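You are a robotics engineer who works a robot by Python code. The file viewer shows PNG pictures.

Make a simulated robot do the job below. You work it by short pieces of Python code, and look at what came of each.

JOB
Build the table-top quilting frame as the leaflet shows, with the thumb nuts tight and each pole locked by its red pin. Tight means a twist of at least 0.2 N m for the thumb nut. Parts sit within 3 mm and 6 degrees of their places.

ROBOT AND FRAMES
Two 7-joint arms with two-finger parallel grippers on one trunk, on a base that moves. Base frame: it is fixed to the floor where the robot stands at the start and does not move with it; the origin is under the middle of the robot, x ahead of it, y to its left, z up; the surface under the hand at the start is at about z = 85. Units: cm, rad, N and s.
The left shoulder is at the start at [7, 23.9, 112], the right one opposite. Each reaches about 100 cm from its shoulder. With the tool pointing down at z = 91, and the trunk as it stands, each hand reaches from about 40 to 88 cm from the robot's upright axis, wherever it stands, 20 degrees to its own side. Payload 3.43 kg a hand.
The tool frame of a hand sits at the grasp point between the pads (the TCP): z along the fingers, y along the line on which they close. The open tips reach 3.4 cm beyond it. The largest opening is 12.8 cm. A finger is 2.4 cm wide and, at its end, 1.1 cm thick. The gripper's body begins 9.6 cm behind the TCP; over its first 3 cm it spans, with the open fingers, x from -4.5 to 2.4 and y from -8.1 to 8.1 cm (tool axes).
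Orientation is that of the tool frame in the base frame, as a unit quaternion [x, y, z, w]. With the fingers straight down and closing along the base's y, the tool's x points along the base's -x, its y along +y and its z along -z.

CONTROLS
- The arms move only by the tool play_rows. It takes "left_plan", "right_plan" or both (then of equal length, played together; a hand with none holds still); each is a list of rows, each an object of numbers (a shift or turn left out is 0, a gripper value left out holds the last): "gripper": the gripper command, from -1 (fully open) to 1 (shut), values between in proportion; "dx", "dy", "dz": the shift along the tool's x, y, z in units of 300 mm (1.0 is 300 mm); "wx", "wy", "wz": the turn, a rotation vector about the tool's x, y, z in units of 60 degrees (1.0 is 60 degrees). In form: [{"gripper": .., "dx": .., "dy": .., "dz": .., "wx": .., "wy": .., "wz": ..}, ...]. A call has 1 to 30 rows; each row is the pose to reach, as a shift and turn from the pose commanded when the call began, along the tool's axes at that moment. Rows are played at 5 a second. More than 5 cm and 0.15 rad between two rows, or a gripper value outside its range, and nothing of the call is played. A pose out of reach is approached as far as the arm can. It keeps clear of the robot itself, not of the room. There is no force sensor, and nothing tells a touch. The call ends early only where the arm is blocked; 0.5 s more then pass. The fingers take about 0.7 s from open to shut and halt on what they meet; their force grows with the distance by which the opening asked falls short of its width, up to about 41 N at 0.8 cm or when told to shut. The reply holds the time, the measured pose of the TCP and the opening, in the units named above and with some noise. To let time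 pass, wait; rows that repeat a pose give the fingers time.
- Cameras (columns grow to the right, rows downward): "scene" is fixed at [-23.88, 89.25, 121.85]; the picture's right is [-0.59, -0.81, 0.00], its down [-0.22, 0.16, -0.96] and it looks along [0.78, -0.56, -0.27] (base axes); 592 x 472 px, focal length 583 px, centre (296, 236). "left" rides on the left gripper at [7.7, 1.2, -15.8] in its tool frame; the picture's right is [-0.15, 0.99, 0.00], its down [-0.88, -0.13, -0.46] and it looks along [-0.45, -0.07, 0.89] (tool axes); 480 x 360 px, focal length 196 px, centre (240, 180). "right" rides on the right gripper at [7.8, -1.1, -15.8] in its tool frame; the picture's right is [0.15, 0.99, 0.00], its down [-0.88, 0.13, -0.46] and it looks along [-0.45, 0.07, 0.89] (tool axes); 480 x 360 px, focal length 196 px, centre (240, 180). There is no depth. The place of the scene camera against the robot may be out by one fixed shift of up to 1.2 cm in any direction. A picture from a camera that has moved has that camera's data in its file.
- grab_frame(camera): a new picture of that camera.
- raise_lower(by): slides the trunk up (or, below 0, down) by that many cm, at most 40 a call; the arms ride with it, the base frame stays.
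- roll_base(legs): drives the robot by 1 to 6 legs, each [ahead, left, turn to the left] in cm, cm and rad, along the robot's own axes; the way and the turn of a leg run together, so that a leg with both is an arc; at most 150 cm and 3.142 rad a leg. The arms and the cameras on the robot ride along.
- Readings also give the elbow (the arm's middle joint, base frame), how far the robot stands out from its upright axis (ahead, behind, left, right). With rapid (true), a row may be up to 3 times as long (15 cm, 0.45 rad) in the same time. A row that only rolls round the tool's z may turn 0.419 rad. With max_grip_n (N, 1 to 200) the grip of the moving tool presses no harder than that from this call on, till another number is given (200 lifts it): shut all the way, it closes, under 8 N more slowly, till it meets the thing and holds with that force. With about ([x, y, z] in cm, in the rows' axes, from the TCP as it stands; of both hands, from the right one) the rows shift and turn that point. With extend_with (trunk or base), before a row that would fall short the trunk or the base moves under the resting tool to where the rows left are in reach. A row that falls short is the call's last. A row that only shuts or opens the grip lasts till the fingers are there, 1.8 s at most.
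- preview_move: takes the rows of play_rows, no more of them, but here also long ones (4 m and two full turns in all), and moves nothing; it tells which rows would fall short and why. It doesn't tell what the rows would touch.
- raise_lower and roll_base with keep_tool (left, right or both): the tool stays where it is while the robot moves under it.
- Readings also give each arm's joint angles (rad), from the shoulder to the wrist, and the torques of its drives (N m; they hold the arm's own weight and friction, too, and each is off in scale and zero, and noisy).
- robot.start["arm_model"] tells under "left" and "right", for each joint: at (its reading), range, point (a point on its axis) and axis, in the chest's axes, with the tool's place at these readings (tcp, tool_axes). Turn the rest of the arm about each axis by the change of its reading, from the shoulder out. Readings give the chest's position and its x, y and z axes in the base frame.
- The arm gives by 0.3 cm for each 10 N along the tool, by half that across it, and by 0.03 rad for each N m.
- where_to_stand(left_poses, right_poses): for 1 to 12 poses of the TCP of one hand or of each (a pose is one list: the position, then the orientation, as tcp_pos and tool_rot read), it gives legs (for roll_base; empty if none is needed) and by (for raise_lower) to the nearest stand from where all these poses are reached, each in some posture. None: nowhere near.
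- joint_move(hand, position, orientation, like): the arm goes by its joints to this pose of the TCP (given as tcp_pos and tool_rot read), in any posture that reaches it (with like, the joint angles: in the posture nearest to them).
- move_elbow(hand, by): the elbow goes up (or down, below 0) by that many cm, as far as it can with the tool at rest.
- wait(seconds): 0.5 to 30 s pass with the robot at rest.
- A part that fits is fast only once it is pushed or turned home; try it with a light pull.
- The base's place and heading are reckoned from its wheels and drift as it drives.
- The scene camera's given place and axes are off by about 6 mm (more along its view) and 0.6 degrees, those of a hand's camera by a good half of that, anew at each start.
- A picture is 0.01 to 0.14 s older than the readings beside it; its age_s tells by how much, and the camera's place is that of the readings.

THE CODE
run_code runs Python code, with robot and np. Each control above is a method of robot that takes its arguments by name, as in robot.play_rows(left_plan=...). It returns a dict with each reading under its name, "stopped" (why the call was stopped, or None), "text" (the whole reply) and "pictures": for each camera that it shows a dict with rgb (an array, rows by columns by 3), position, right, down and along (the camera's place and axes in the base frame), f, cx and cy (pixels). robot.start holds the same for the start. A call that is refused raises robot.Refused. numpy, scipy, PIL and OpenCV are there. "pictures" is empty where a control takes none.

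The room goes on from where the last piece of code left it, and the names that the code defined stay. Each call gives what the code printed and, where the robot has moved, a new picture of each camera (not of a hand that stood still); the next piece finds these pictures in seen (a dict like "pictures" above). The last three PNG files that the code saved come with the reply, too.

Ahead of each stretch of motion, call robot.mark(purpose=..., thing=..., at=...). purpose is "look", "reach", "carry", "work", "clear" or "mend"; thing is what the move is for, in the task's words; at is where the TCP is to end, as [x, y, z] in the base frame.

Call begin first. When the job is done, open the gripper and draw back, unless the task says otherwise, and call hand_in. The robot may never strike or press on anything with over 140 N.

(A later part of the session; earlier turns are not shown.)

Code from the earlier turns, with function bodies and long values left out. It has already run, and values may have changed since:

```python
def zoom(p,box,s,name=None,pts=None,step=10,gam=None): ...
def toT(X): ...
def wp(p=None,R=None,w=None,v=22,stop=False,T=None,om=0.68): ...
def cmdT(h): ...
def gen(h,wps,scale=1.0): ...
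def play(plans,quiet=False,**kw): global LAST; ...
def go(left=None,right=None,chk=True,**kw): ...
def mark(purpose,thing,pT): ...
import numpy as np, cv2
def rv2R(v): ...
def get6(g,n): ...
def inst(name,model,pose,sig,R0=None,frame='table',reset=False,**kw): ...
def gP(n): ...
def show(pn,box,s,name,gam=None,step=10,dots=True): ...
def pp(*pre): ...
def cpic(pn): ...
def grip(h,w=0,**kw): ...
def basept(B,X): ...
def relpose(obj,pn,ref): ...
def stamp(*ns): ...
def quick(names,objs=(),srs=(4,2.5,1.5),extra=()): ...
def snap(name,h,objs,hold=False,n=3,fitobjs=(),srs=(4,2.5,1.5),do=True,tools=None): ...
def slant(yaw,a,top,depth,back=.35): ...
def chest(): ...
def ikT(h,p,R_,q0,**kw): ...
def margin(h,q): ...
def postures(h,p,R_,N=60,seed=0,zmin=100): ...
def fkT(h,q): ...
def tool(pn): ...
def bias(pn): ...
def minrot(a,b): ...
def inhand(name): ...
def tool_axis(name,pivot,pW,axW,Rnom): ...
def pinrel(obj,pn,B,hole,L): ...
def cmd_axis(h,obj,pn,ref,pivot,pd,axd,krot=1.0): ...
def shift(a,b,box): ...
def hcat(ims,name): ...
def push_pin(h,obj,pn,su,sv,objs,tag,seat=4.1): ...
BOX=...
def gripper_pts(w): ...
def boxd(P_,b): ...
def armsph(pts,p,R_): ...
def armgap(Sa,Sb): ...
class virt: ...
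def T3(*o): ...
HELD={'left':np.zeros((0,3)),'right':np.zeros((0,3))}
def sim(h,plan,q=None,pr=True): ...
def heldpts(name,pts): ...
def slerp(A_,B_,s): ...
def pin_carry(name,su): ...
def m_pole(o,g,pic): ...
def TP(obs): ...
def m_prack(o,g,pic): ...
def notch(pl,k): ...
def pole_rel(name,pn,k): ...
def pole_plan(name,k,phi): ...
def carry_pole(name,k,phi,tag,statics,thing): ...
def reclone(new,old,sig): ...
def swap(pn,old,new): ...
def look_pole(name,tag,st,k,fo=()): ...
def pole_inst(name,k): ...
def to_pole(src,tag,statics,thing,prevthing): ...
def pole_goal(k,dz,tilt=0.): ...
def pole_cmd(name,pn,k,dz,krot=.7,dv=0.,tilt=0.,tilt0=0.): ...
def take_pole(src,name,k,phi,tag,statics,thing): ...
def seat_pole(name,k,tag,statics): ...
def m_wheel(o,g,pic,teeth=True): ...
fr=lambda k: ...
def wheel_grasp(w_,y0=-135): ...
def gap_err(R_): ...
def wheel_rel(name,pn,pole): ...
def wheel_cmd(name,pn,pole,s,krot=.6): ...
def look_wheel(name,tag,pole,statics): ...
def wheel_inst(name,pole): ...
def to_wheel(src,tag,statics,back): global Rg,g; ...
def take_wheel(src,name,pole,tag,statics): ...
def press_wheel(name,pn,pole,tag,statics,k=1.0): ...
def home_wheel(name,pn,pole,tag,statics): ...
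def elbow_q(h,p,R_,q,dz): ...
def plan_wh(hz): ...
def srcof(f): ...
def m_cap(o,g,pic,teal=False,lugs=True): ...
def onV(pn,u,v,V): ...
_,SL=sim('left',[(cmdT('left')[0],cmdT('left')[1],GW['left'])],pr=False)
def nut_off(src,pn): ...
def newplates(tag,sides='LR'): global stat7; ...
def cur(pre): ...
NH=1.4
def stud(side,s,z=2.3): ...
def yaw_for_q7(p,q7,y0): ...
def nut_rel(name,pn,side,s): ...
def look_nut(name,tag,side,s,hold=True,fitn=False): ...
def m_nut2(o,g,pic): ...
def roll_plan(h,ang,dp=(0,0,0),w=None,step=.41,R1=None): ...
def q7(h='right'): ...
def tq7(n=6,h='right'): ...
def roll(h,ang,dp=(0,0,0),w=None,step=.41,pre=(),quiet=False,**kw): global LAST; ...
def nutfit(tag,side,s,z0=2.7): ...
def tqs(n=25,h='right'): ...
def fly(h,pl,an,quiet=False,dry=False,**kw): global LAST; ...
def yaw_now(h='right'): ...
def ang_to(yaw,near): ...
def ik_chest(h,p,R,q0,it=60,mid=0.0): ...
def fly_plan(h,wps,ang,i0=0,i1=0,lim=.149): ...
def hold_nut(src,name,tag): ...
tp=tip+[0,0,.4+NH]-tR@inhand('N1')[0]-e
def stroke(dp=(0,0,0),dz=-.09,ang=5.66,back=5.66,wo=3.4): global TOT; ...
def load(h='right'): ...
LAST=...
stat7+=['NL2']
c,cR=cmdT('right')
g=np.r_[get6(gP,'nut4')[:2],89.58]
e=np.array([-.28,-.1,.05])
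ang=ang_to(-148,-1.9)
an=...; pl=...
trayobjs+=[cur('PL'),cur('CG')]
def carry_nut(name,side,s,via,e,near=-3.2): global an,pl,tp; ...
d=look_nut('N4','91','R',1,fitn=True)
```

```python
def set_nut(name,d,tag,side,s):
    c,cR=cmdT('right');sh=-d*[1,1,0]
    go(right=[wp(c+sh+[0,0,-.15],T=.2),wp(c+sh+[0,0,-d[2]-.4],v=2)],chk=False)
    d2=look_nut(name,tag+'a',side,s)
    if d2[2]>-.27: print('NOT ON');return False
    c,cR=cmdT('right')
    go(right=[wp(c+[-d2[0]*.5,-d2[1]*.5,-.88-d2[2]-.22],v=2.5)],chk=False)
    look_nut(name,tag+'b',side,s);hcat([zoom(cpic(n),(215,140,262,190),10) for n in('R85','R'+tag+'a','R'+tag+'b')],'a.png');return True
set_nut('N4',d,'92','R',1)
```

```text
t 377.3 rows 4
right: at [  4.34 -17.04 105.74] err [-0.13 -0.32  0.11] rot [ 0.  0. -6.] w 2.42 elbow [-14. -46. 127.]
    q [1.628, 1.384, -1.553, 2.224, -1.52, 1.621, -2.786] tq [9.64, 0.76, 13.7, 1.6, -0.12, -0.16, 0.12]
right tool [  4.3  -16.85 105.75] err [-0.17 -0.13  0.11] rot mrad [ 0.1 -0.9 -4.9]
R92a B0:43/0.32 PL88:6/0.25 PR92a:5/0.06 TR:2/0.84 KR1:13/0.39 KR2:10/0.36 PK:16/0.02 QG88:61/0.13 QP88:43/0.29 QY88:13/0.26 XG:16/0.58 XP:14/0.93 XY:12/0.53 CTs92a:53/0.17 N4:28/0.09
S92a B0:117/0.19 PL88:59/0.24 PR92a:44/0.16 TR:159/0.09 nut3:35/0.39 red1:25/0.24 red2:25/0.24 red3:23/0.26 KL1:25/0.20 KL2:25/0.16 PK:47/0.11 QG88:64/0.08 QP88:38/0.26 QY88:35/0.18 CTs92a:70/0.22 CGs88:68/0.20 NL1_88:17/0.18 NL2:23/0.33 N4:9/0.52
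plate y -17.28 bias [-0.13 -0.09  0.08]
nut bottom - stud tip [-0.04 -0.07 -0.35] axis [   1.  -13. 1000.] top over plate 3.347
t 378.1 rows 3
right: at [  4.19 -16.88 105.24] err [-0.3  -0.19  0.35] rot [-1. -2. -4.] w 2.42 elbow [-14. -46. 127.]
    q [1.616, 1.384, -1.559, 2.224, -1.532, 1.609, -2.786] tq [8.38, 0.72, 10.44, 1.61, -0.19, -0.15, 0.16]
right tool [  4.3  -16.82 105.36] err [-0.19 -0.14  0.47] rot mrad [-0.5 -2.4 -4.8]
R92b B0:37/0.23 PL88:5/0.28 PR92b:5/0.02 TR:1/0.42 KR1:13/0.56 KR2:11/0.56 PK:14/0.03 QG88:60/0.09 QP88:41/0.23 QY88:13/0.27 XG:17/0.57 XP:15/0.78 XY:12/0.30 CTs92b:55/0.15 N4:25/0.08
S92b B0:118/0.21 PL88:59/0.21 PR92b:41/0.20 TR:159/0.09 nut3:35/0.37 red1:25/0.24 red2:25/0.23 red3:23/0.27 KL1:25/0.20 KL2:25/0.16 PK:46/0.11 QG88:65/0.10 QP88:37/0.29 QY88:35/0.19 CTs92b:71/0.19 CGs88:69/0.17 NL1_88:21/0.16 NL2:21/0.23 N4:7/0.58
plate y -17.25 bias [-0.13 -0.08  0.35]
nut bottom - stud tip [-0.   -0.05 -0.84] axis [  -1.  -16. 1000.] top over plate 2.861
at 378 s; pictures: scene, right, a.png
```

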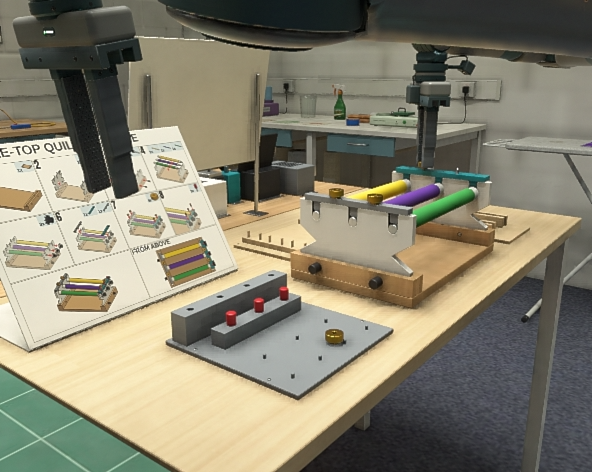

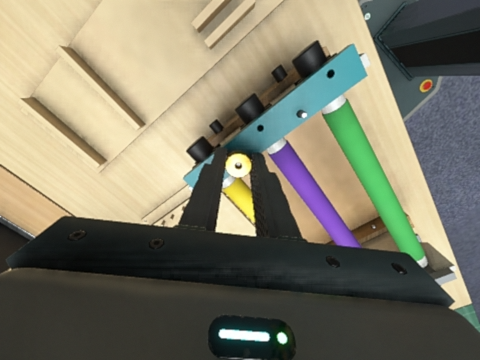

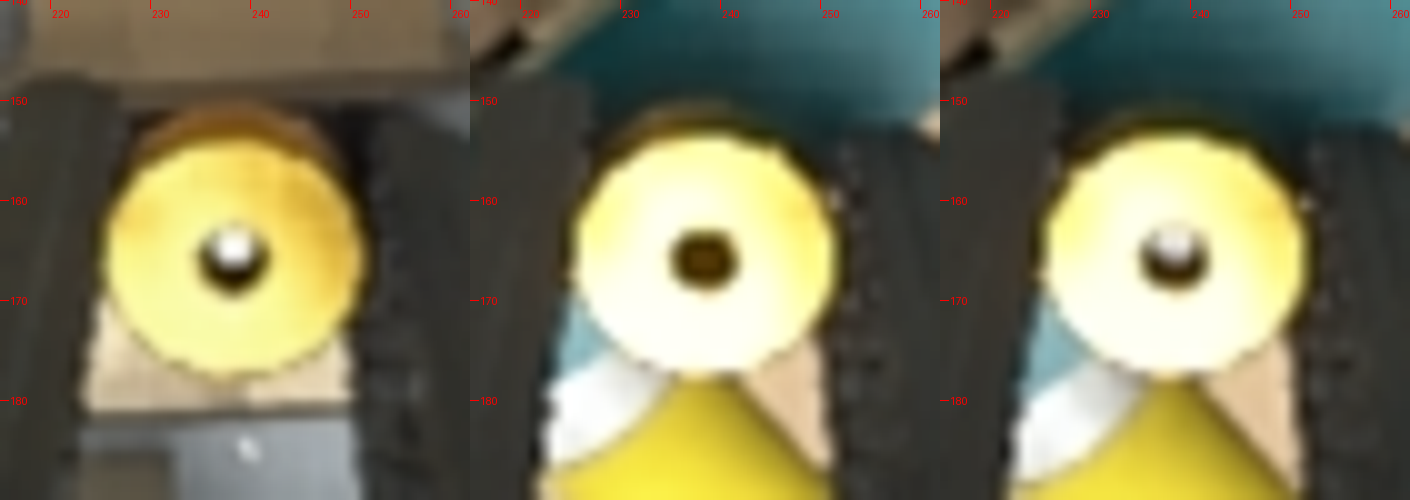

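```python
c,cR=cmdT('right');mark('work','thumb nut',c-[0,0,.3])
sim('right',[(c,cR@rv2R([0,0,a]),2.5) for a in np.linspace(0,5.68,15)])
TOT=5.68;roll('right',TOT,(0,-.03,0));print('load',np.round(load(),2))
stroke(dp=(0,0,.14),dz=-.09);print('load',np.round(load(),2))
d=look_nut('N4','93','R',1);nutfit('93','R',1,2.6)
hcat([zoom(cpic(n),(215,140,262,190),10) for n in('R86','R92b','R93')],'a.png')
```

```text
right 15 rows; margin (0.11, 7, 14) q end [ 1.63  1.37 -1.59  2.21 -1.54  1.6   2.89] elbow [-13. -46. 127.] {'fing-PR': (1.4, 14), 'held-PR': (1.1, 14), 'fing-QP': (2.5, 14), 'held-QP': (2.8, 14), 'fing-QY': (2.5, 14), 'held-QY': (2.7, 10), 'fing-XP': (1.7, 14), 'held-XP': (1.9, 13), 'fing-XY': (1.7, 14), 'held-XY': (1.8, 6), 'fing-sR2': (1.2, 14), 'held-sR2': (0.0, 0), 'fing-CTs': (0.4, 14), 'held-CTs': (0.1, 14)}
t 381.7
right: at [  4.45 -16.82 105.12] err [-0.04 -0.1   0.23] rot [-2. -1.  3.] w 2.33 elbow [-13. -46. 126.]
    q [1.401, 1.375, -1.316, 2.222, -1.548, 1.66, 2.89] tq [8.84, 3.58, 10.93, 2.5, -0.03, 0.07, 0.31]
load [0.12 0.11]
t 390.5
right: at [  4.44 -16.69 104.93] err [-0.04  0.02 -0.01] rot [-3. -2.  2.] w 2.3 elbow [-13. -45. 123.]
    q [1.082, 1.344, -0.951, 2.225, -1.574, 1.747, 2.894] tq [10.23, 8.03, 12.88, 2.88, -0.03, -0.25, 0.35]
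free tq 0.16 total turn 11.34
load [0.16 0.06]
right tool [  4.34 -16.57 104.96] err [-0.15  0.14  0.03] rot mrad [-1.  -3.2  0. ]
R93 B0:25/0.45 PR93:12/0.25 KR1:11/0.50 KR2:13/0.26 PK:70/0.12 QG88:27/0.18 QP88:3/0.59 QY88:6/0.37 XG:26/0.78 XP:21/0.65 XY:27/0.63 CTs93:89/0.13 N4:28/0.22
S93 B0:116/0.20 PL88:59/0.25 PR93:46/0.19 TR:159/0.09 nut3:35/0.38 red1:25/0.24 red2:25/0.24 red3:23/0.26 KL1:25/0.21 KL2:25/0.17 PK:46/0.11 QG88:62/0.13 QP88:38/0.21 QY88:29/0.22 CTs93:63/0.22 CGs88:69/0.23 NL1_88:19/0.17 NL2:21/0.19 N4:9/0.54
plate y -17.2 bias [-0.13  0.08 -0.04]
nut bottom - stud tip [ 0.01  0.05 -1.18] axis [  -6.   -4. 1000.] top over plate 2.517
Nq93 x=3.753(0.017) y=0.003(0.025) z=2.571(0.063) a=-0.0000(0.002) b=0.0000(0.002) c=0.0000(0.001)
at 390 s; pictures: scene, right, a.png
```

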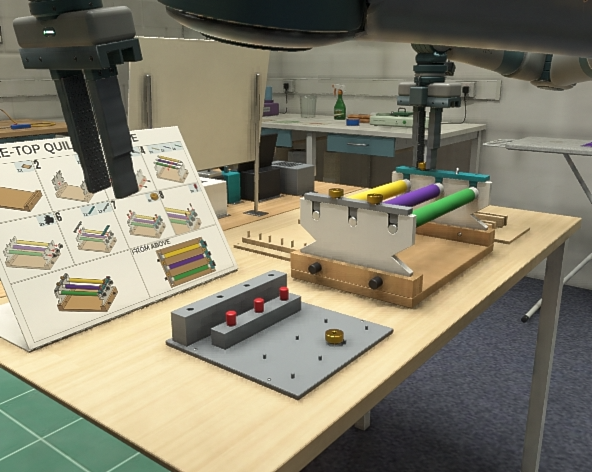

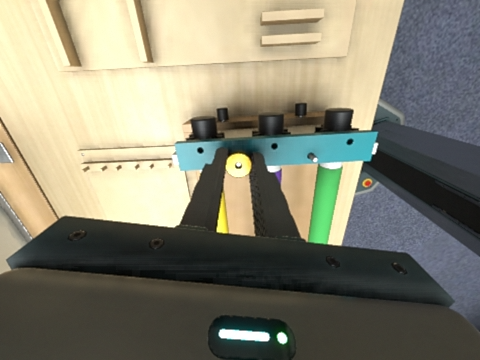

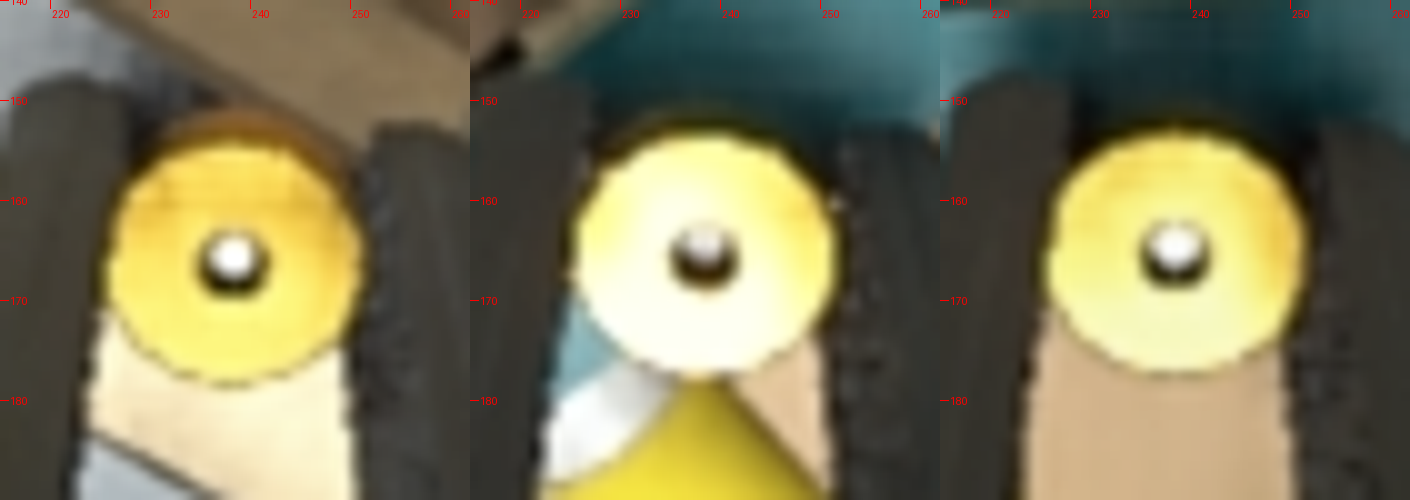

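```python
stroke(dp=(0,-.14,.06),dz=-.08);print('load',np.round(load(),2))
stroke(dp=(0,0,.04),dz=-.08);print('load',np.round(load(),2))
d=look_nut('N4','94','R',1);nutfit('94','R',1,2.45)
if np.mean(load())<.3:
    stroke(dp=(0,0,.03),dz=-.05);print('load',np.round(load(),2))
    d=look_nut('N4','95','R',1);nutfit('95','R',1,2.45)
    hcat([zoom(cpic(n),(215,140,262,190),10) for n in('R88','R94','R95')],'a.png')
```

```text
t 398.5
right: at [  4.28 -16.9  105.1 ] err [-0.2  -0.05  0.18] rot [-2. -1. -2.] w 2.31 elbow [-13. -45. 123.]
    q [1.105, 1.347, -0.96, 2.222, -1.562, 1.752, 2.896] tq [8.64, 8.15, 11.43, 2.87, 0.28, 0.33, 0.26]
free tq 0.26 total turn 17.0
load [ 0.07 -0.08]
t 406.6
right: at [  4.34 -17.06 104.91] err [-0.15 -0.2   0.03] rot [ 2.  1. -2.] w 2.32 elbow [-13. -45. 123.]
    q [1.1, 1.353, -0.962, 2.224, -1.562, 1.745, 2.892] tq [10.22, 8.94, 11.43, 4.57, 0.64, 0.58, 0.25]
free tq 0.17 total turn 22.66
load [ 0.06 -0.08]
right tool [  4.21 -16.81 104.82] err [-0.27  0.04 -0.06] rot mrad [ 1.4  3.3 -2.5]
R94 B0:24/0.26 PR94:13/0.15 KR1:12/0.23 KR2:13/0.36 PK:63/0.12 QG88:28/0.14 QP88:2/0.73 QY88:6/0.52 XG:23/0.63 XP:27/0.67 XY:23/0.48 CTs94:91/0.14 N4:29/0.29
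S94 B0:116/0.18 PL88:59/0.20 PR94:38/0.23 TR:160/0.09 nut3:35/0.35 red1:25/0.24 red2:25/0.24 red3:23/0.26 KL1:25/0.20 KL2:25/0.14 PK:46/0.10 QG88:65/0.13 QP88:37/0.26 QY88:35/0.17 CTs94:64/0.20 CGs88:68/0.17 NL1_88:18/0.17 NL2:23/0.29 N4:8/0.48
plate y -17.32 bias [-0.12  0.05 -0.08]
nut bottom - stud tip [ 0.01  0.02 -1.29] axis [  -0.    7. 1000.] top over plate 2.412
Nq94 x=3.768(0.017) y=0.005(0.025) z=2.431(0.066) a=-0.0000(0.002) b=-0.0000(0.002) c=0.0000(0.001)
t 414.7
right: at [  4.37 -16.89 104.98] err [-0.12 -0.04  0.12] rot [ 0. -4. 15.] w 2.34 elbow [-13. -46. 122.]
    q [1.082, 1.347, -0.934, 2.224, -1.564, 1.758, 2.876] tq [9.02, 9.51, 12.2, 2.4, 0.0, 0.22, 0.62]
free tq 0.2 total turn 28.32
load [0.43 0.49]
right tool [  4.31 -16.82 104.9 ] err [-0.18  0.04  0.04] rot mrad [ 0.  -1.4 16.5]
R95 B0:25/0.28 PR95:15/0.39 KR1:12/0.30 KR2:14/0.21 PK:63/0.14 QG88:28/0.15 QP88:2/0.42 QY88:6/0.51 XG:23/0.74 XP:24/0.72 XY:23/0.40 CTs95:89/0.15 N4:24/0.78
S95 B0:130/0.17 PL88:59/0.22 PR95:45/0.20 TR:159/0.09 nut3:35/0.38 red1:25/0.24 red2:25/0.23 red3:23/0.27 KL1:25/0.19 KL2:25/0.16 PK:47/0.11 QG88:62/0.11 QP88:37/0.28 QY88:33/0.22 CTs95:61/0.22 CGs88:68/0.19 NL1_88:17/0.10 NL2:22/0.25 N4:8/0.54
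plate y -17.31 bias [-0.11  0.1   0.01]
nut bottom - stud tip [ 0.04  0.07 -1.22] axis [  -4.    8. 1000.] top over plate 2.483
Nq95 x=3.767(0.017) y=0.012(0.025) z=2.343(0.069) a=-0.0001(0.002) b=0.0000(0.002) c=0.0000(0.001)
at 415 s; pictures: scene, a.png
```

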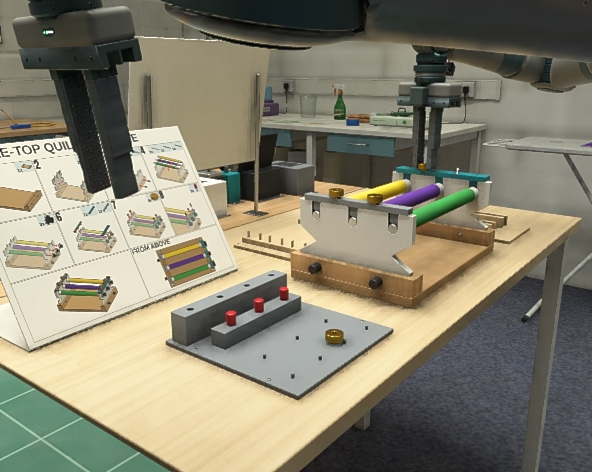

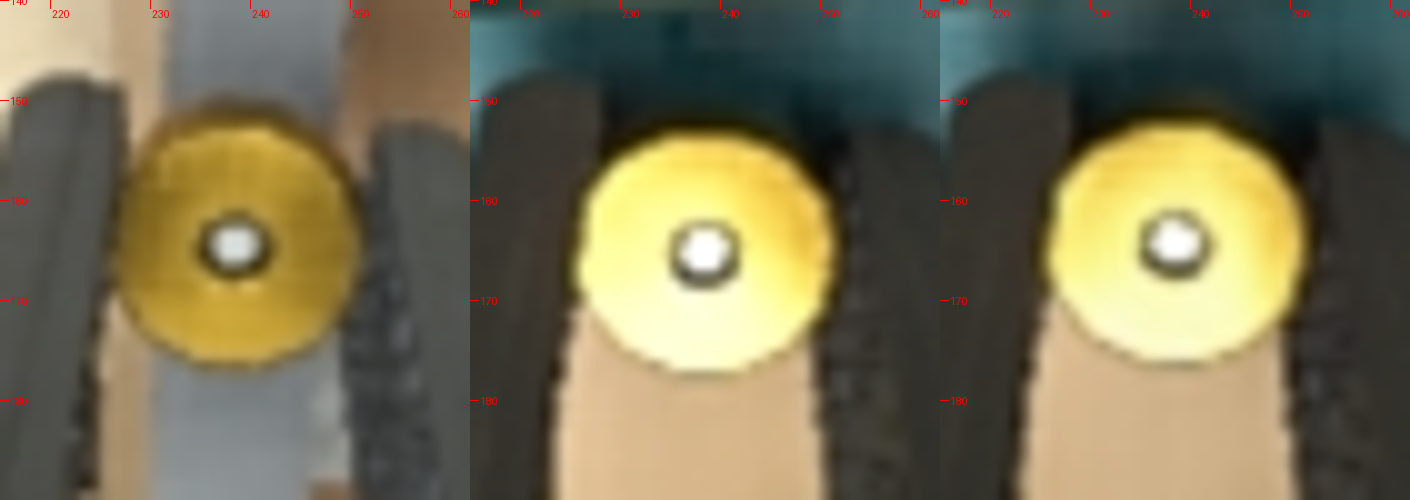

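```python
HELD['right']=np.zeros((0,3))
inst('NR2','nut',[3.75,0,2.41,0,0,0],[.03,.03,.04,.002,.002,.001],frame=cur('PR'),reset=True);stat7+=['NR2']
p=stud('R',1,2.41);BOX['sR2']=([p[0]-1.15,p[1]-1.15,101],[p[0]+1.15,p[1]+1.15,102.55])
c,cR=cmdT('right');print(yaw_now())
g=np.r_[get6(gP,'nut3')[:2],89.58];e=np.array([-.3,-.08,.03]);ang=ang_to(-135,-2.7);print(ang)
pl,an=fly_plan('right',[wp(w=3.5,T=.1,stop=True),wp(c+[0,0,4],v=18),wp((-3,15,110),v=24),wp((-8,32,107),v=24),wp(g-e+[0,0,7],v=20),wp(g-e,v=9)],ang,2,3)
q,S=sim('right',pl);print(armgap(S,SL),len(pl));fly('right',pl,an,dry=True)
print([round(min((boxd(s[:27,:3],BOX[k])-s[:27,3]).min() for k in('CGs','sL1','sL2','QG','QP','QY')),1) for s in S])
```

```text
78.74674802762559
-2.5526007886668243
right 24 rows; margin (0.03, 6, 8) q end [ 1.21 -0.02 -1.54  1.7  -1.92  1.66  1.2 ] elbow [  2.   6. 111.] {'fing-PR': (1.4, 0), 'fing-QP': (2.5, 0), 'fing-QY': (2.5, 0), 'fing-XP': (1.7, 0), 'fing-XY': (1.7, 0), 'fing-sR2': (0.4, 0), 'fing-CTs': (0.3, 0), 'fing-sL1': (2.9, 12), 'fing-nut3': (0.7, 22), 'fing-pg4': (0.6, 22), 'fing-table': (1.1, 23), 'fing-tray': (0.3, 23), 'fing-pg3': (1.7, 22)}
(np.float64(15.6), 21) 24
[np.float64(18.4), np.float64(19.3), np.float64(22.1), np.float64(22.2), np.float64(20.3), np.float64(18.3), np.float64(16.8), np.float64(15.7), np.float64(14.4), np.float64(13.9), np.float64(14.0), np.float64(13.7), np.float64(13.4), np.float64(13.2), np.float64(13.1), np.float64(12.1), np.float64(10.6), np.float64(9.2), np.float64(7.7), np.float64(6.9), np.float64(6.1), np.float64(5.0), np.float64(4.1), np.float64(3.9)]
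at 415 s; pictures: scene
```

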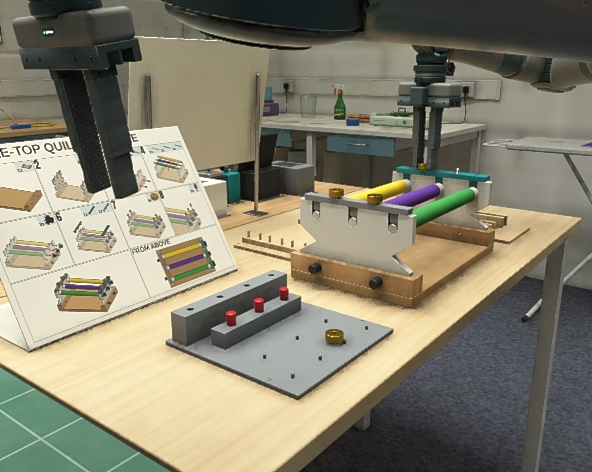

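```python
for dz in(4,6,8):
    q1,el=elbow_q('right',c,cR,LAST['right_joint angles'],dz);print(dz,q1,el)
    q,S=sim('right',pl,q1);print(min([round(min((boxd(s[:27,:3],BOX[k])-s[:27,3]).min() for k in('CGs','sL1','sL2','QG','QP','QY')),1) for s in S]))
```

```text
4 [ 1.53  1.37 -1.45  2.21 -1.53  1.64  2.9 ] [-12.85 -45.79 126.02]
right 24 rows; margin (0.11, 7, 0) q end [ 1.36 -0.02 -1.7   1.7  -1.8   1.48  1.25] elbow [  3.   6. 117.] {'fing-PR': (1.4, 0), 'fing-QP': (2.5, 0), 'fing-QY': (2.5, 0), 'fing-XP': (1.7, 0), 'fing-XY': (1.7, 0), 'fing-sR2': (0.4, 0), 'fing-CTs': (0.3, 0), 'fing-sL1': (2.9, 12), 'fing-nut3': (0.7, 22), 'fing-pg4': (0.6, 22), 'fing-table': (1.1, 23), 'fing-tray': (0.3, 23), 'fing-pg3': (1.7, 22)}
7.4
6 [ 1.76  1.37 -1.72  2.21 -1.52  1.58  2.89] [-12.96 -45.82 127.92]
right 24 rows; margin (0.11, 7, 0) q end [ 1.45 -0.04 -1.81  1.7  -1.72  1.36  1.27] elbow [  4.   7. 121.] {'fing-PR': (1.4, 0), 'fing-QP': (2.5, 0), 'fing-QY': (2.5, 0), 'fing-XP': (1.7, 0), 'fing-XY': (1.7, 0), 'fing-sR2': (0.4, 0), 'fing-CTs': (0.3, 0), 'fing-sL1': (2.9, 12), 'fing-nut3': (0.7, 22), 'fing-pg4': (0.6, 22), 'fing-table': (1.1, 23), 'fing-tray': (0.3, 23), 'fing-pg3': (1.7, 22)}
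9.4
8 [ 1.99  1.35 -1.98  2.21 -1.5   1.52  2.89] [-13.06 -45.73 129.94]
right 24 rows; margin (0.11, 7, 0) q end [ 1.55 -0.07 -1.91  1.7  -1.64  1.24  1.28] elbow [  3.   8. 124.] {'fing-PR': (1.4, 0), 'fing-QP': (2.5, 0), 'fing-QY': (2.5, 0), 'fing-XP': (1.7, 0), 'fing-XY': (1.7, 0), 'fing-sR2': (0.4, 0), 'fing-CTs': (0.3, 0), 'fing-sL1': (2.9, 12), 'fing-nut3': (0.7, 22), 'fing-pg4': (0.6, 22), 'fing-table': (1.1, 23), 'fing-tray': (0.3, 23), 'fing-pg3': (1.7, 22)}
11.2
at 415 s; pictures: none, as the robot has not moved
```

```python
mark('reach','thumb nut',g)
grip('right',3.5,quiet=True)
LAST=robot.move_elbow(hand='right',by=7);print(LAST['stopped'],toT(LAST['right_elbow']),LAST['right_joint angles'],toT(LAST['right_tcp_pos']))
pl,an=fly_plan('right',[wp(c+[0,0,4],v=18),wp((-3,15,110),v=24),wp((-8,32,107),v=24),wp(g-e+[0,0,7],v=20),wp(g-e,v=9)],ang,0,3)
q,S=sim('right',pl);assert q[0]>1.35
fly('right',pl,an)
snap('R96','right',trayobjs,do=False);d=nut_off('nut3','R96');print(bias('R96'))
```

```text
None [-13.59 -45.52 123.36] [1.189, 1.361, -1.058, 2.225, -1.553, 1.726, 2.892] [  4.5  -16.91 104.84]
right 22 rows; margin (0.07, 6, 8) q end [ 1.23 -0.01 -1.55  1.7  -1.91  1.64  1.2 ] elbow [  2.   6. 112.] {'fing-PR': (2.7, 0), 'fing-sR2': (0.5, 0), 'fing-CTs': (1.7, 0), 'fing-sL1': (3.0, 10), 'fing-nut3': (0.7, 20), 'fing-pg4': (0.6, 20), 'fing-table': (1.1, 21), 'fing-tray': (0.3, 21), 'fing-pg3': (1.7, 20)}
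Traceback (most recent call last):
  File "code157", line 5, in <module>
    q,S=sim('right',pl);assert q[0]>1.35
                               ^^^^^^^^^
AssertionError
at 417 s; pictures: scene, right
```

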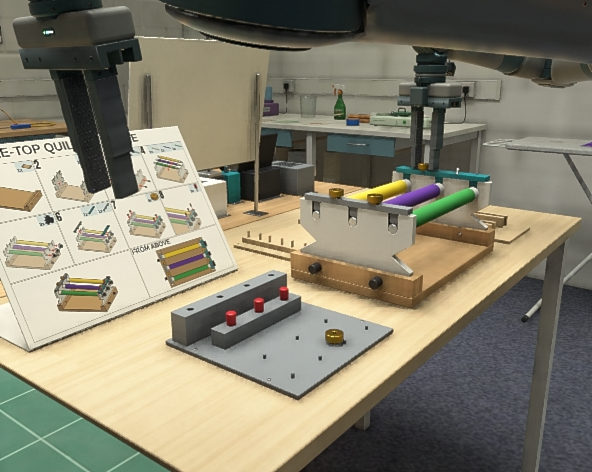

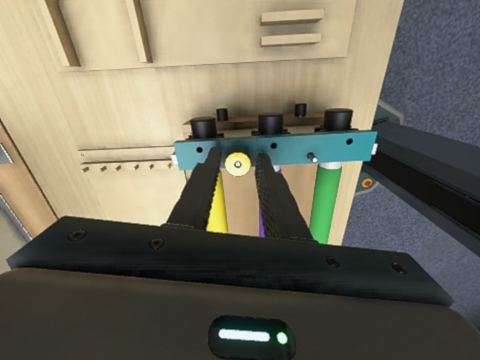

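```python
print(LAST['text'][:700])
pl,an=fly_plan('right',[wp(c+[0,0,4],v=18),wp((0,15,108.5),v=24),wp((-7,31,107),v=24),wp(g-e+[0,0,9],v=20)],ang,0,0)
q,S=sim('right',pl);print([round(min((boxd(s[:27,:3],BOX[k])-s[:27,3]).min() for k in('CGs','sL1','sL2','QG','QP','QY')),1) for s in S]);fly('right',pl,an,dry=True)
```

```text
time_s: 417.3
left_tcp_pos: [36.5, 69.89, 113.06]
left_tool_rot: [0.592, 0.801, -0.052, 0.07]
left_width: 3.6
left_joint angles: [1.637, 0.909, -1.393, 1.518, 1.768, -1.74, -1.203]
left_joint torques: [16.98, -1.21, 7.4, 1.14, 0.44, -0.08, 0.08]
left_elbow: [2.19, 71.62, 128.78]
right_tcp_pos: [62.46, -6.52, 104.84]
right_tool_rot: [0.744, -0.669, 0.002, 0.0]
right_width: 3.55
right_joint angles: [1.189, 1.361, -1.058, 2.225, -1.553, 1.726, 2.892]
right_joint torques: [10.66, 8.12, 13.25, 2.1, -0.04, 0.1, 0.24]
right_elbow: [53.56, -39.18, 123.36]
trunk travel left (down, up): [-74.5, 19.5]
robot x, y, heading: [3.05, 5.17, 0.584]
stands out: [71.3, 29.9, 63.5, 73.1]
chest position: [3.01, 5
right 19 rows; margin (0.08, 6, 8) q end [ 1.33 -0.03 -1.43  1.76 -1.79  1.76  1.25] elbow [  3.   6. 116.] {'fing-PR': (2.4, 0), 'fing-XP': (2.7, 0), 'fing-XY': (2.7, 0), 'fing-sR2': (0.4, 0), 'fing-CTs': (1.4, 0), 'fing-sL2': (2.7, 9), 'fing-sL1': (2.0, 11)}
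[np.float64(19.5), np.float64(22.1), np.float64(22.4), np.float64(21.2), np.float64(19.6), np.float64(18.0), np.float64(16.8), np.float64(15.5), np.float64(14.5), np.float64(14.2), np.float64(14.1), np.float64(14.0), np.float64(14.0), np.float64(14.0), np.float64(13.6), np.float64(12.5), np.float64(11.3), np.float64(10.1), np.float64(9.9)]
at 417 s; pictures: scene
```

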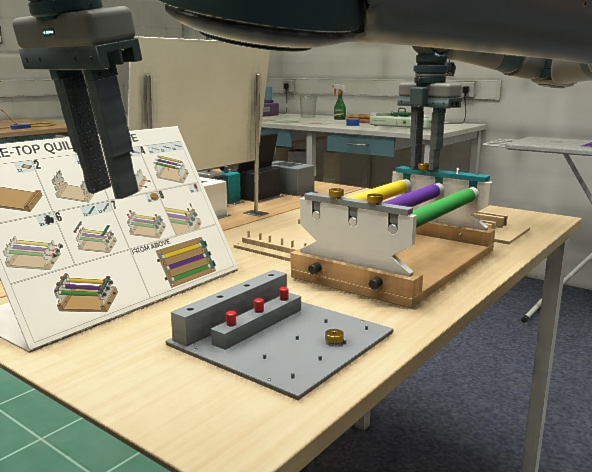

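```python
pl,an=fly_plan('right',[wp(c+[0,0,4],v=18),wp((-1,15,109.5),v=24),wp((-7,31,107.5),v=24),wp(g-e+[0,0,9],v=20)],ang,0,0)
fly('right',pl,an)
if toT(LAST['right_elbow'])[2]<122:
    LAST=robot.move_elbow(hand='right',by=10);print(LAST['stopped'],toT(LAST['right_elbow']),LAST['right_joint angles'])
snap('R96h','right',trayobjs,do=True);print(bias('R96h'))
plan=gen('right',[wp(g-e,v=9)]);q,S=sim('right',plan);cl=min((boxd(S[-1][:27,:3],BOX[k])-S[-1][:27,3]).min() for k in('CGs','sL1','sL2','QG','QP','QY'));print(cl);assert cl>4
play({'right':plan})
snap('R96','right',trayobjs,do=False);d=nut_off('nut3','R96');print(bias('R96'))
```

```text
t 422.5 rows 19
right: at [-9.08 37.48 98.46] err [-0.19 -0.16 -0.09] rot [ 2.  0. -4.] w 3.55 elbow [  4.   6. 121.]
    q [1.429, -0.007, -1.548, 1.791, -1.709, 1.623, 1.29] tq [17.96, 1.32, 15.53, 3.44, -0.05, 0.04, 0.25]
None [  4.15   6.38 125.73] [1.543, -0.01, -1.669, 1.791, -1.625, 1.484, 1.304]
right tool [-9.15 37.51 98.45] err [-0.25 -0.13 -0.1 ] rot mrad [-0.4 -1.5 -1.7]
R96h TR:117/0.10 nut3:28/0.29 red1:18/0.37 red2:24/0.23 red3:24/0.13 B0:46/0.13 KL1:22/0.28 KL2:24/0.21 PL88:19/0.44 CGs88:7/0.42 Fright:40/0.16
(array([-0.34, -0.14, -0.06]), array([-0., -0., -0.]))
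right 7 rows; margin (0.37, 2, 6) q end [ 1.42 -0.03 -1.78  1.71 -1.76  1.39  1.27] elbow [  4.   7. 120.] {'fing-nut3': (0.7, 5), 'fing-table': (1.1, 6), 'fing-tray': (0.3, 6), 'fing-pg3': (1.7, 5), 'fing-pg4': (0.6, 5)}
8.880479827689657
t 425.2 rows 7
right: at [-9.02 37.47 89.51] err [-0.13 -0.17 -0.04] rot [ 0. -2. -4.] w 3.55 elbow [  3.   6. 120.]
    q [1.417, -0.023, -1.775, 1.731, -1.763, 1.4, 1.285] tq [17.28, 0.46, 13.74, 4.0, -0.21, 0.06, 0.26]
right tool [-9.34 37.63 89.6 ] err [-0.45 -0.    0.05] rot mrad [-0.7 -0.3  0.3]
R96 TR:90/0.10 nut3t:33/0.23 red2:22/0.45 red3:24/0.29 B0:12/0.08 KL2:22/0.44 Fright:39/0.31
nut-tool [ 0.06  0.04 -2.31] in tool [0.07 0.01 2.31]
(array([-0.38, -0.08,  0.04]), array([-0., -0., -0.]))
at 425 s; pictures: scene, right
```

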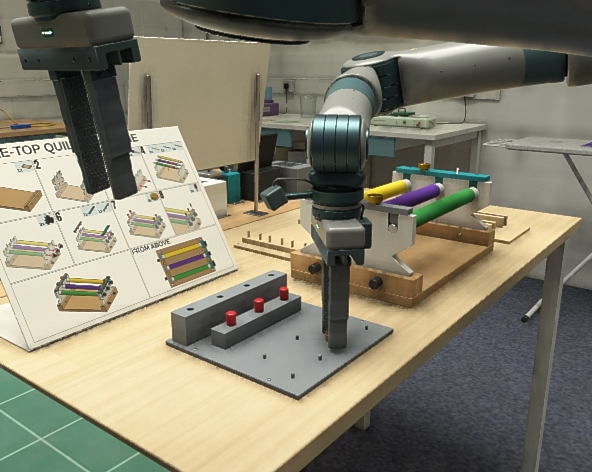

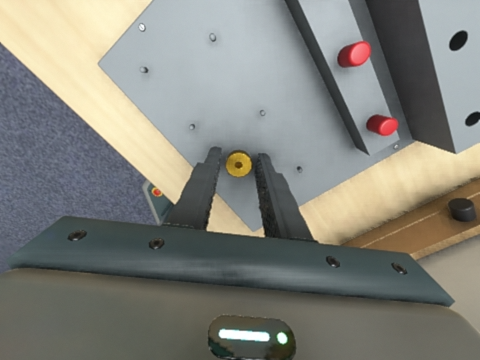

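```python
grip('right',0)
hold_nut('nut3','N3','97')
carry_nut('N3','R',-1,[(-7.5,31,107.5),(-5,15,110)],np.array([-.13,-.02,.06]))
q,S=sim('right',pl,pr=False);pe=pl[-1][0]-[0,0,1.5];sim('right',[(pe,pl[-1][1]@rv2R([0,0,a]),2.5) for a in np.linspace(0,5.68,15)],q)
idx=list(range(0,len(pl),2))+[len(pl)-1]
fly('right',[pl[i] for i in idx]+[(pe,None,0)]*8,[an[i] for i in idx]+list(an[-1]+np.linspace(0,5.68,8)),dry=True)
```

```text
t 425.8 rows 1
right: at [-8.98 37.44 89.49] err [-0.09 -0.2  -0.06] rot [ 0. -2. -4.] w 2.33 elbow [  3.   6. 120.]
    q [1.417, -0.023, -1.775, 1.731, -1.763, 1.4, 1.283] tq [17.23, 0.31, 14.02, 2.99, -0.03, 0.11, 0.2]
right tool [-9.3  37.61 89.58] err [-0.41 -0.03  0.03] rot mrad [-1.5  0.3  0.5]
R97 TR:89/0.12 red2:22/0.48 red3:24/0.32 B0:11/0.05 KL2:25/0.48
R97 TR:89/0.12 red2:22/0.48 red3:24/0.32 B0:11/0.05 KL2:25/0.48 N3:29/0.21
N3 x=0.093(0.021) y=-0.018(0.026) z=2.286(0.030) a=-0.0000(0.003) b=0.0000(0.003) c=0.0000(0.001)
right 26 rows; margin (0.05, 4, 18) q end [ 1.53  1.47 -1.41  2.43 -1.49  1.65 -2.8 ] elbow [-17. -48. 127.] {'fing-table': (1.5, 0), 'held-table': (1.2, 0), 'fing-tray': (0.6, 0), 'held-tray': (0.3, 0), 'fing-pg4': (0.1, 0), 'held-pg4': (0.4, 0), 'fing-sR1': (0.9, 25), 'held-sR1': (0.3, 25), 'fing-CTs': (1.9, 25), 'held-CTs': (1.6, 25), 'held-PR': (2.6, 25), 'fing-PR': (2.9, 25)}
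right 15 rows; margin (0.08, 4, 0) q end [ 1.51  1.47 -1.45  2.44 -1.53  1.62  2.88] elbow [-17. -48. 127.] {'fing-PR': (1.4, 0), 'held-PR': (1.1, 0), 'fing-QG': (2.5, 0), 'held-QG': (2.9, 6), 'fing-QP': (2.5, 0), 'held-QP': (2.7, 0), 'fing-XG': (1.7, 3), 'held-XG': (1.9, 13), 'fing-XP': (1.7, 0), 'held-XP': (1.8, 8), 'fing-sR1': (1.2, 14), 'held-sR1': (0.0, 0), 'fing-CTs': (0.4, 0), 'held-CTs': (0.1, 0)}
at 426 s; pictures: scene, right
```

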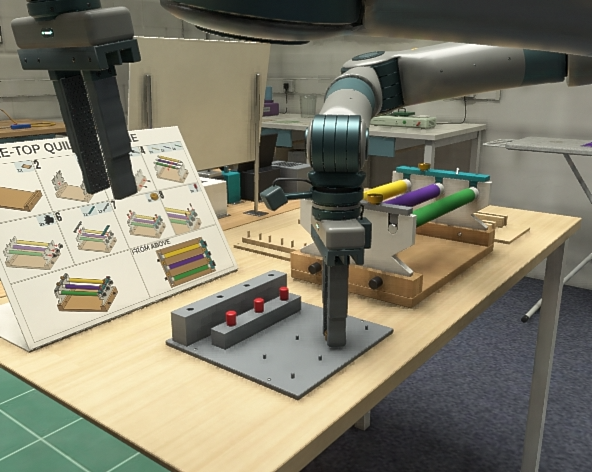

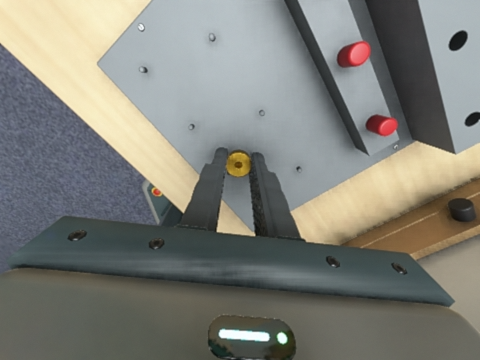

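```python
e=np.array([-.13,-.02,.06]);tip=stud('R',-1);c,cR=cmdT('right');ang=an[-1];tR=cR@rv2R([0,0,ang]);tp=tip+[0,0,.42+NH]-tR@inhand('N3')[0]-e
pl,an=fly_plan('right',[wp(c+[0,0,4],v=14),wp((-7,31,107.5),v=24),wp((-1.5,13,110),v=24),wp(tp+[1.2,2.5,2.2],v=22),wp(tp,v=7)],ang,2,1);sim('right',pl)
mark('carry','thumb nut',tp-[0,0,1.2]);fly('right',pl,an)
d=look_nut('N3','98','R',-1,fitn=True);pp('N3')
show('R98',(140,80,340,220),5,'a.png');show('S98',(415,145,480,185),16,'b.png',dots=False)
```

```text
right 26 rows; margin (0.08, 4, 24) q end [ 1.55  1.47 -1.43  2.43 -1.49  1.65 -2.8 ] elbow [-17. -48. 127.] {'fing-table': (1.5, 0), 'held-table': (1.2, 0), 'fing-tray': (0.6, 0), 'held-tray': (0.4, 0), 'fing-pg4': (0.1, 0), 'held-pg4': (0.4, 0), 'held-sL1': (3.0, 10), 'fing-sR1': (0.9, 24), 'held-sR1': (0.3, 25), 'held-CTs': (1.6, 25), 'fing-CTs': (1.9, 25), 'held-PR': (2.6, 25), 'fing-PR': (2.9, 25)}
t 432.1 rows 26
right: at [ -3.16 -16.88 106.53] err [-0.17 -0.09  0.11] rot [ 1.  4. -2.] w 2.32 elbow [-17. -47. 127.]
    q [1.499, 1.478, -1.379, 2.442, -1.484, 1.653, -2.798] tq [7.74, 2.4, 12.03, 1.46, -0.23, 0.15, 0.25]
right tool [ -3.09 -16.86 106.48] err [-0.11 -0.06  0.06] rot mrad [ 1.2  1.7 -4.1]
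R98 B0:59/0.31 PR98:12/0.44 KR1:8/0.35 KR2:9/0.50 PK:21/0.09 QG88:27/0.14 QP88:13/0.27 QY88:3/0.75 XG:19/0.49 XP:16/0.75 XY:13/0.38 CTs98:39/0.11 NR2_98:25/0.22 N3:27/0.16
S98 B0:129/0.19 PL88:59/0.22 PR98:38/0.21 TR:158/0.09 red1:25/0.24 red2:25/0.25 red3:23/0.24 KL1:25/0.21 KL2:25/0.15 PK:46/0.11 QG88:62/0.12 QP88:37/0.32 QY88:34/0.17 CTs98:63/0.24 CGs88:68/0.19 NL1_88:17/0.11 NL2:22/0.27 NR2_98:15/0.16 N3:10/0.71
plate y -17.29 bias [-0.1  -0.08  0.06]
nut bottom - stud tip [ 0.03 -0.05  0.43] axis [   4.    7. 1000.] top over plate 4.134
N3 x=0.065(0.023) y=-0.029(0.021) z=2.281(0.029) a=0.0001(0.003) b=-0.0001(0.003) c=-0.0000(0.001)
at 432 s; pictures: scene, right, a.png, b.png
```

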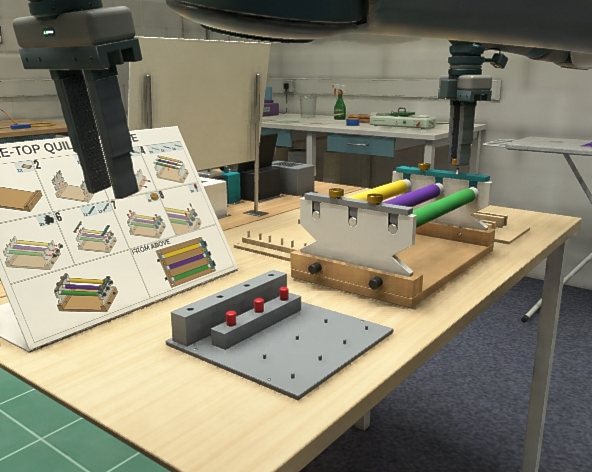

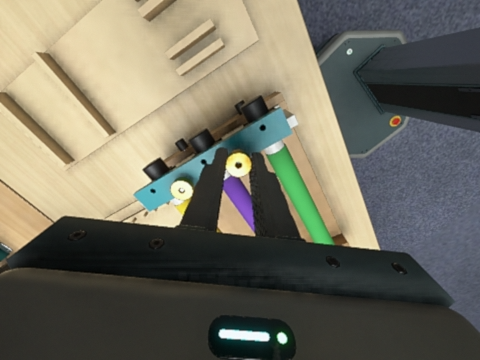

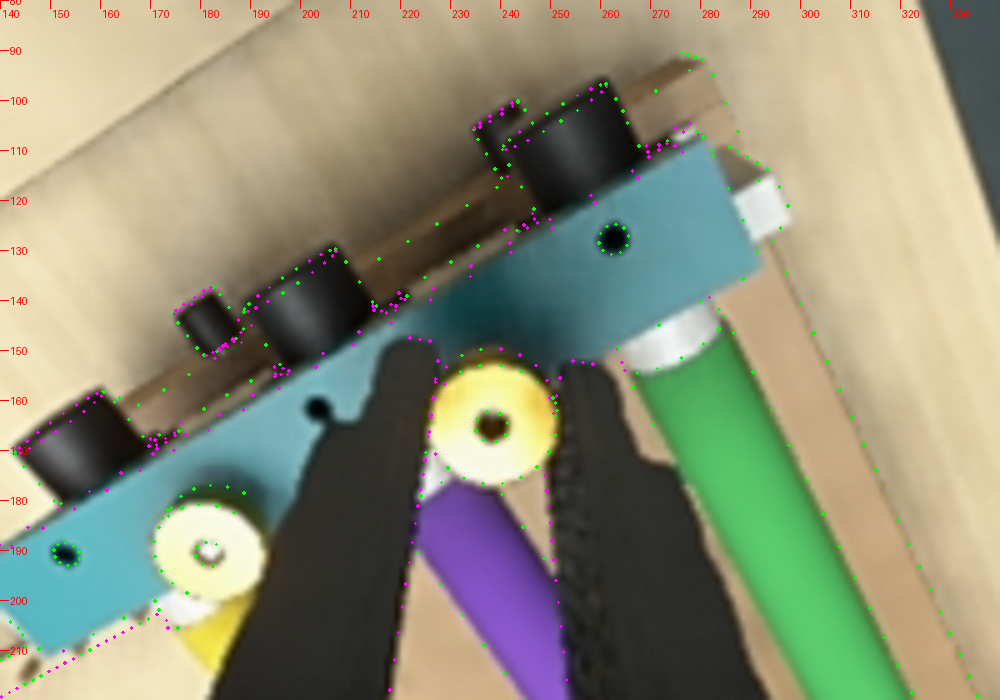

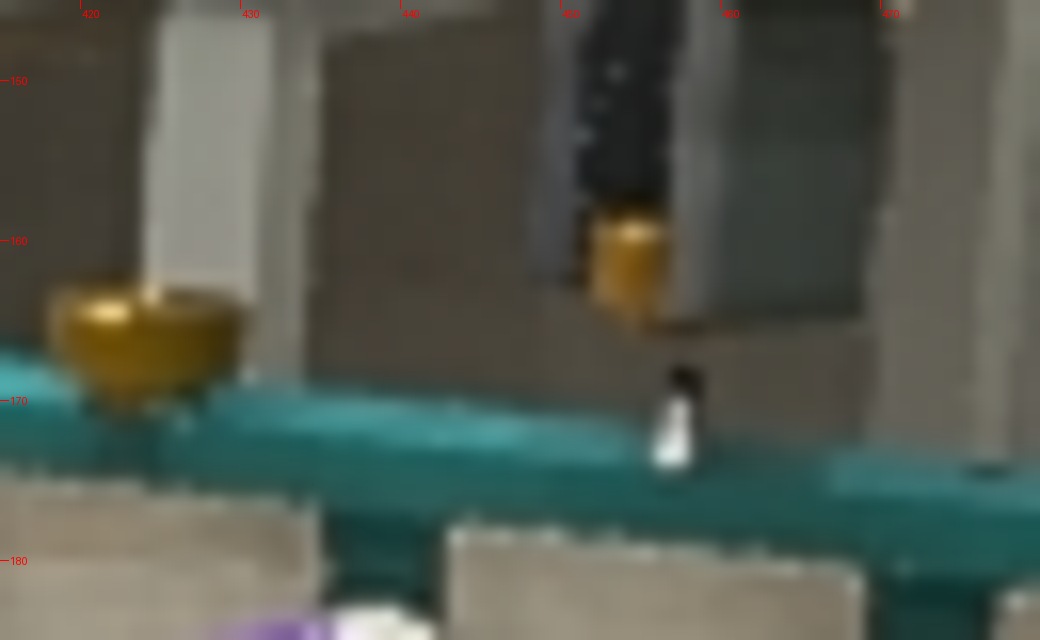

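```python
c,cR=cmdT('right')
go(right=[wp(c+[-.03,.05,-1.48],v=2.5)],chk=False)
d=look_nut('N3','99','R',-1)
hcat([zoom(cpic(n),(215,140,262,190),10) for n in('R92b','R99')],'a.png')
```

```text
t 433.3 rows 5
right: at [ -3.11 -16.93 105.25] err [-0.09 -0.18  0.31] rot [-1.  2. -2.] w 2.32 elbow [-17. -48. 127.]
    q [1.468, 1.478, -1.395, 2.447, -1.524, 1.625, -2.794] tq [5.7, 3.79, 9.07, 2.94, 0.6, 0.2, 0.02]
right tool [ -3.16 -16.77 105.23] err [-0.14 -0.03  0.28] rot mrad [-0.3 -0.  -1.1]
R99 B0:56/0.40 PR99:11/0.12 KR1:8/0.48 KR2:9/0.53 PK:22/0.21 QG88:24/0.13 QP88:14/0.27 QY88:2/0.29 XG:20/0.45 XP:19/0.49 XY:13/0.41 CTs99:40/0.10 NR2_99:25/0.16 N3:24/0.19
S99 B0:128/0.17 PL88:59/0.25 PR99:36/0.19 TR:159/0.08 red1:25/0.25 red2:25/0.23 red3:23/0.25 KL1:25/0.19 KL2:25/0.19 PK:47/0.11 QG88:62/0.13 QP88:38/0.23 QY88:32/0.13 CTs99:62/0.19 CGs88:69/0.26 NL1_88:19/0.21 NL2:21/0.25 NR2_99:16/0.24 N3:8/0.68
plate y -17.22 bias [-0.06 -0.01  0.26]
nut bottom - stud tip [ 0.05 -0.02 -0.85] axis [   3.    8. 1000.] top over plate 2.848
at 433 s; pictures: scene, right, a.png
```

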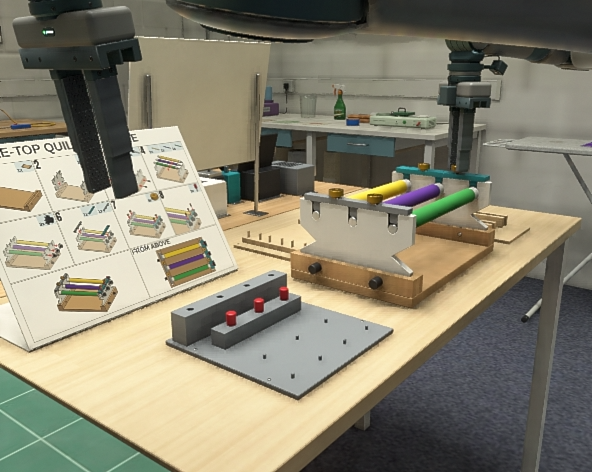

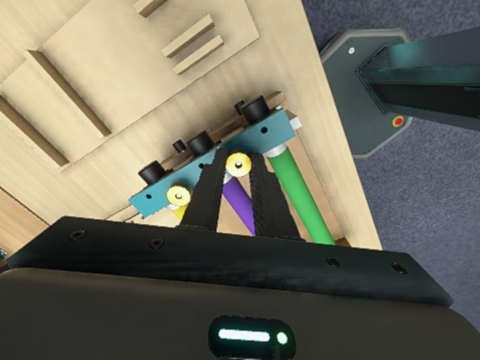

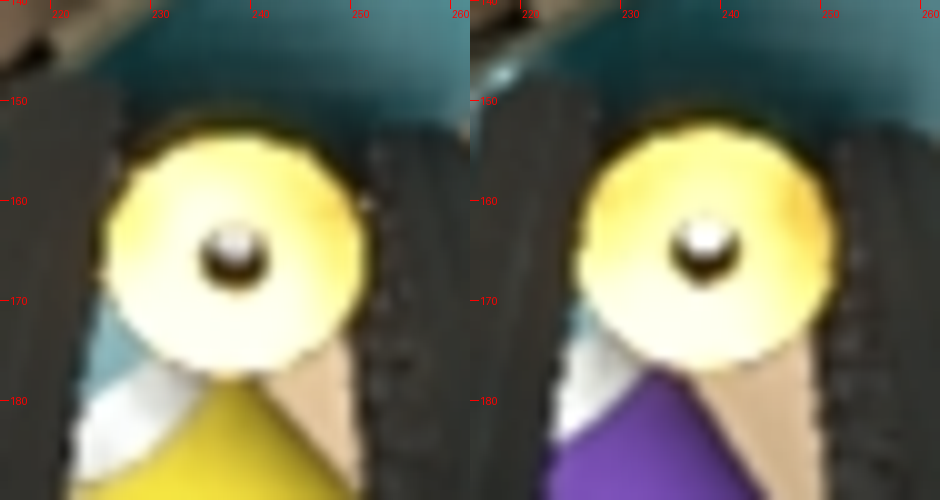

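```python
c,cR=cmdT('right');mark('work','thumb nut',c-[0,0,.3])
TOT=5.68;roll('right',TOT,(-.05,-.1,0));print('load',np.round(load(),2))
stroke(dp=(0,-.02,.12),dz=-.09);print('load',np.round(load(),2))
d=look_nut('N3','100','R',-1);nutfit('100','R',-1,2.6)
hcat([zoom(cpic(n),(215,140,262,190),10) for n in('R93','R99','R100')],'a.png')
```

```text
t 436.8
right: at [ -3.14 -16.94 105.15] err [-0.08 -0.09  0.21] rot [0. 0. 4.] w 2.32 elbow [-17. -48. 126.]
    q [1.253, 1.478, -1.169, 2.447, -1.527, 1.644, 2.876] tq [5.72, 6.8, 10.2, 2.91, 0.2, 0.47, 0.32]
load [0.13 0.15]
t 444.9
right: at [ -3.12 -16.98 104.99] err [-0.06 -0.11  0.02] rot [-7. -0. -4.] w 2.32 elbow [-17. -48. 124.]
    q [0.944, 1.452, -0.838, 2.449, -1.536, 1.7, 2.89] tq [7.64, 9.99, 11.86, 3.2, 0.56, 0.17, 0.15]
free tq 0.25 total turn 11.34
load [-0.04 -0.13]
right tool [ -3.16 -16.92 105.07] err [-0.1  -0.06  0.1 ] rot mrad [-6.   2.  -3.2]
R100 B0:24/0.22 PR100:7/0.25 KR1:13/0.44 KR2:11/0.38 PK:47/0.14 QG88:3/0.13 QP88:3/0.07 QY88:19/0.25 XG:20/0.64 XP:25/0.74 XY:27/0.59 CTs100:79/0.14 NR2_100:36/0.22 N3:24/0.76
S100 B0:130/0.19 PL88:59/0.24 PR100:36/0.18 TR:158/0.08 red1:25/0.24 red2:25/0.23 red3:23/0.26 KL1:25/0.22 KL2:25/0.16 PK:46/0.11 QG88:62/0.14 QP88:37/0.25 QY88:33/0.20 CTs100:61/0.21 CGs88:68/0.23 NL1_88:19/0.16 NL2:22/0.19 NR2_100:14/0.24 N3:8/0.44
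plate y -17.25 bias [-0.04 -0.03  0.03]
nut bottom - stud tip [ 0.03 -0.15 -1.05] axis [   4.   11. 1000.] top over plate 2.65
Nq100 x=-3.739(0.018) y=0.019(0.024) z=2.596(0.060) a=-0.0000(0.002) b=0.0000(0.002) c=0.0000(0.001)
at 445 s; pictures: scene, right, a.png
```

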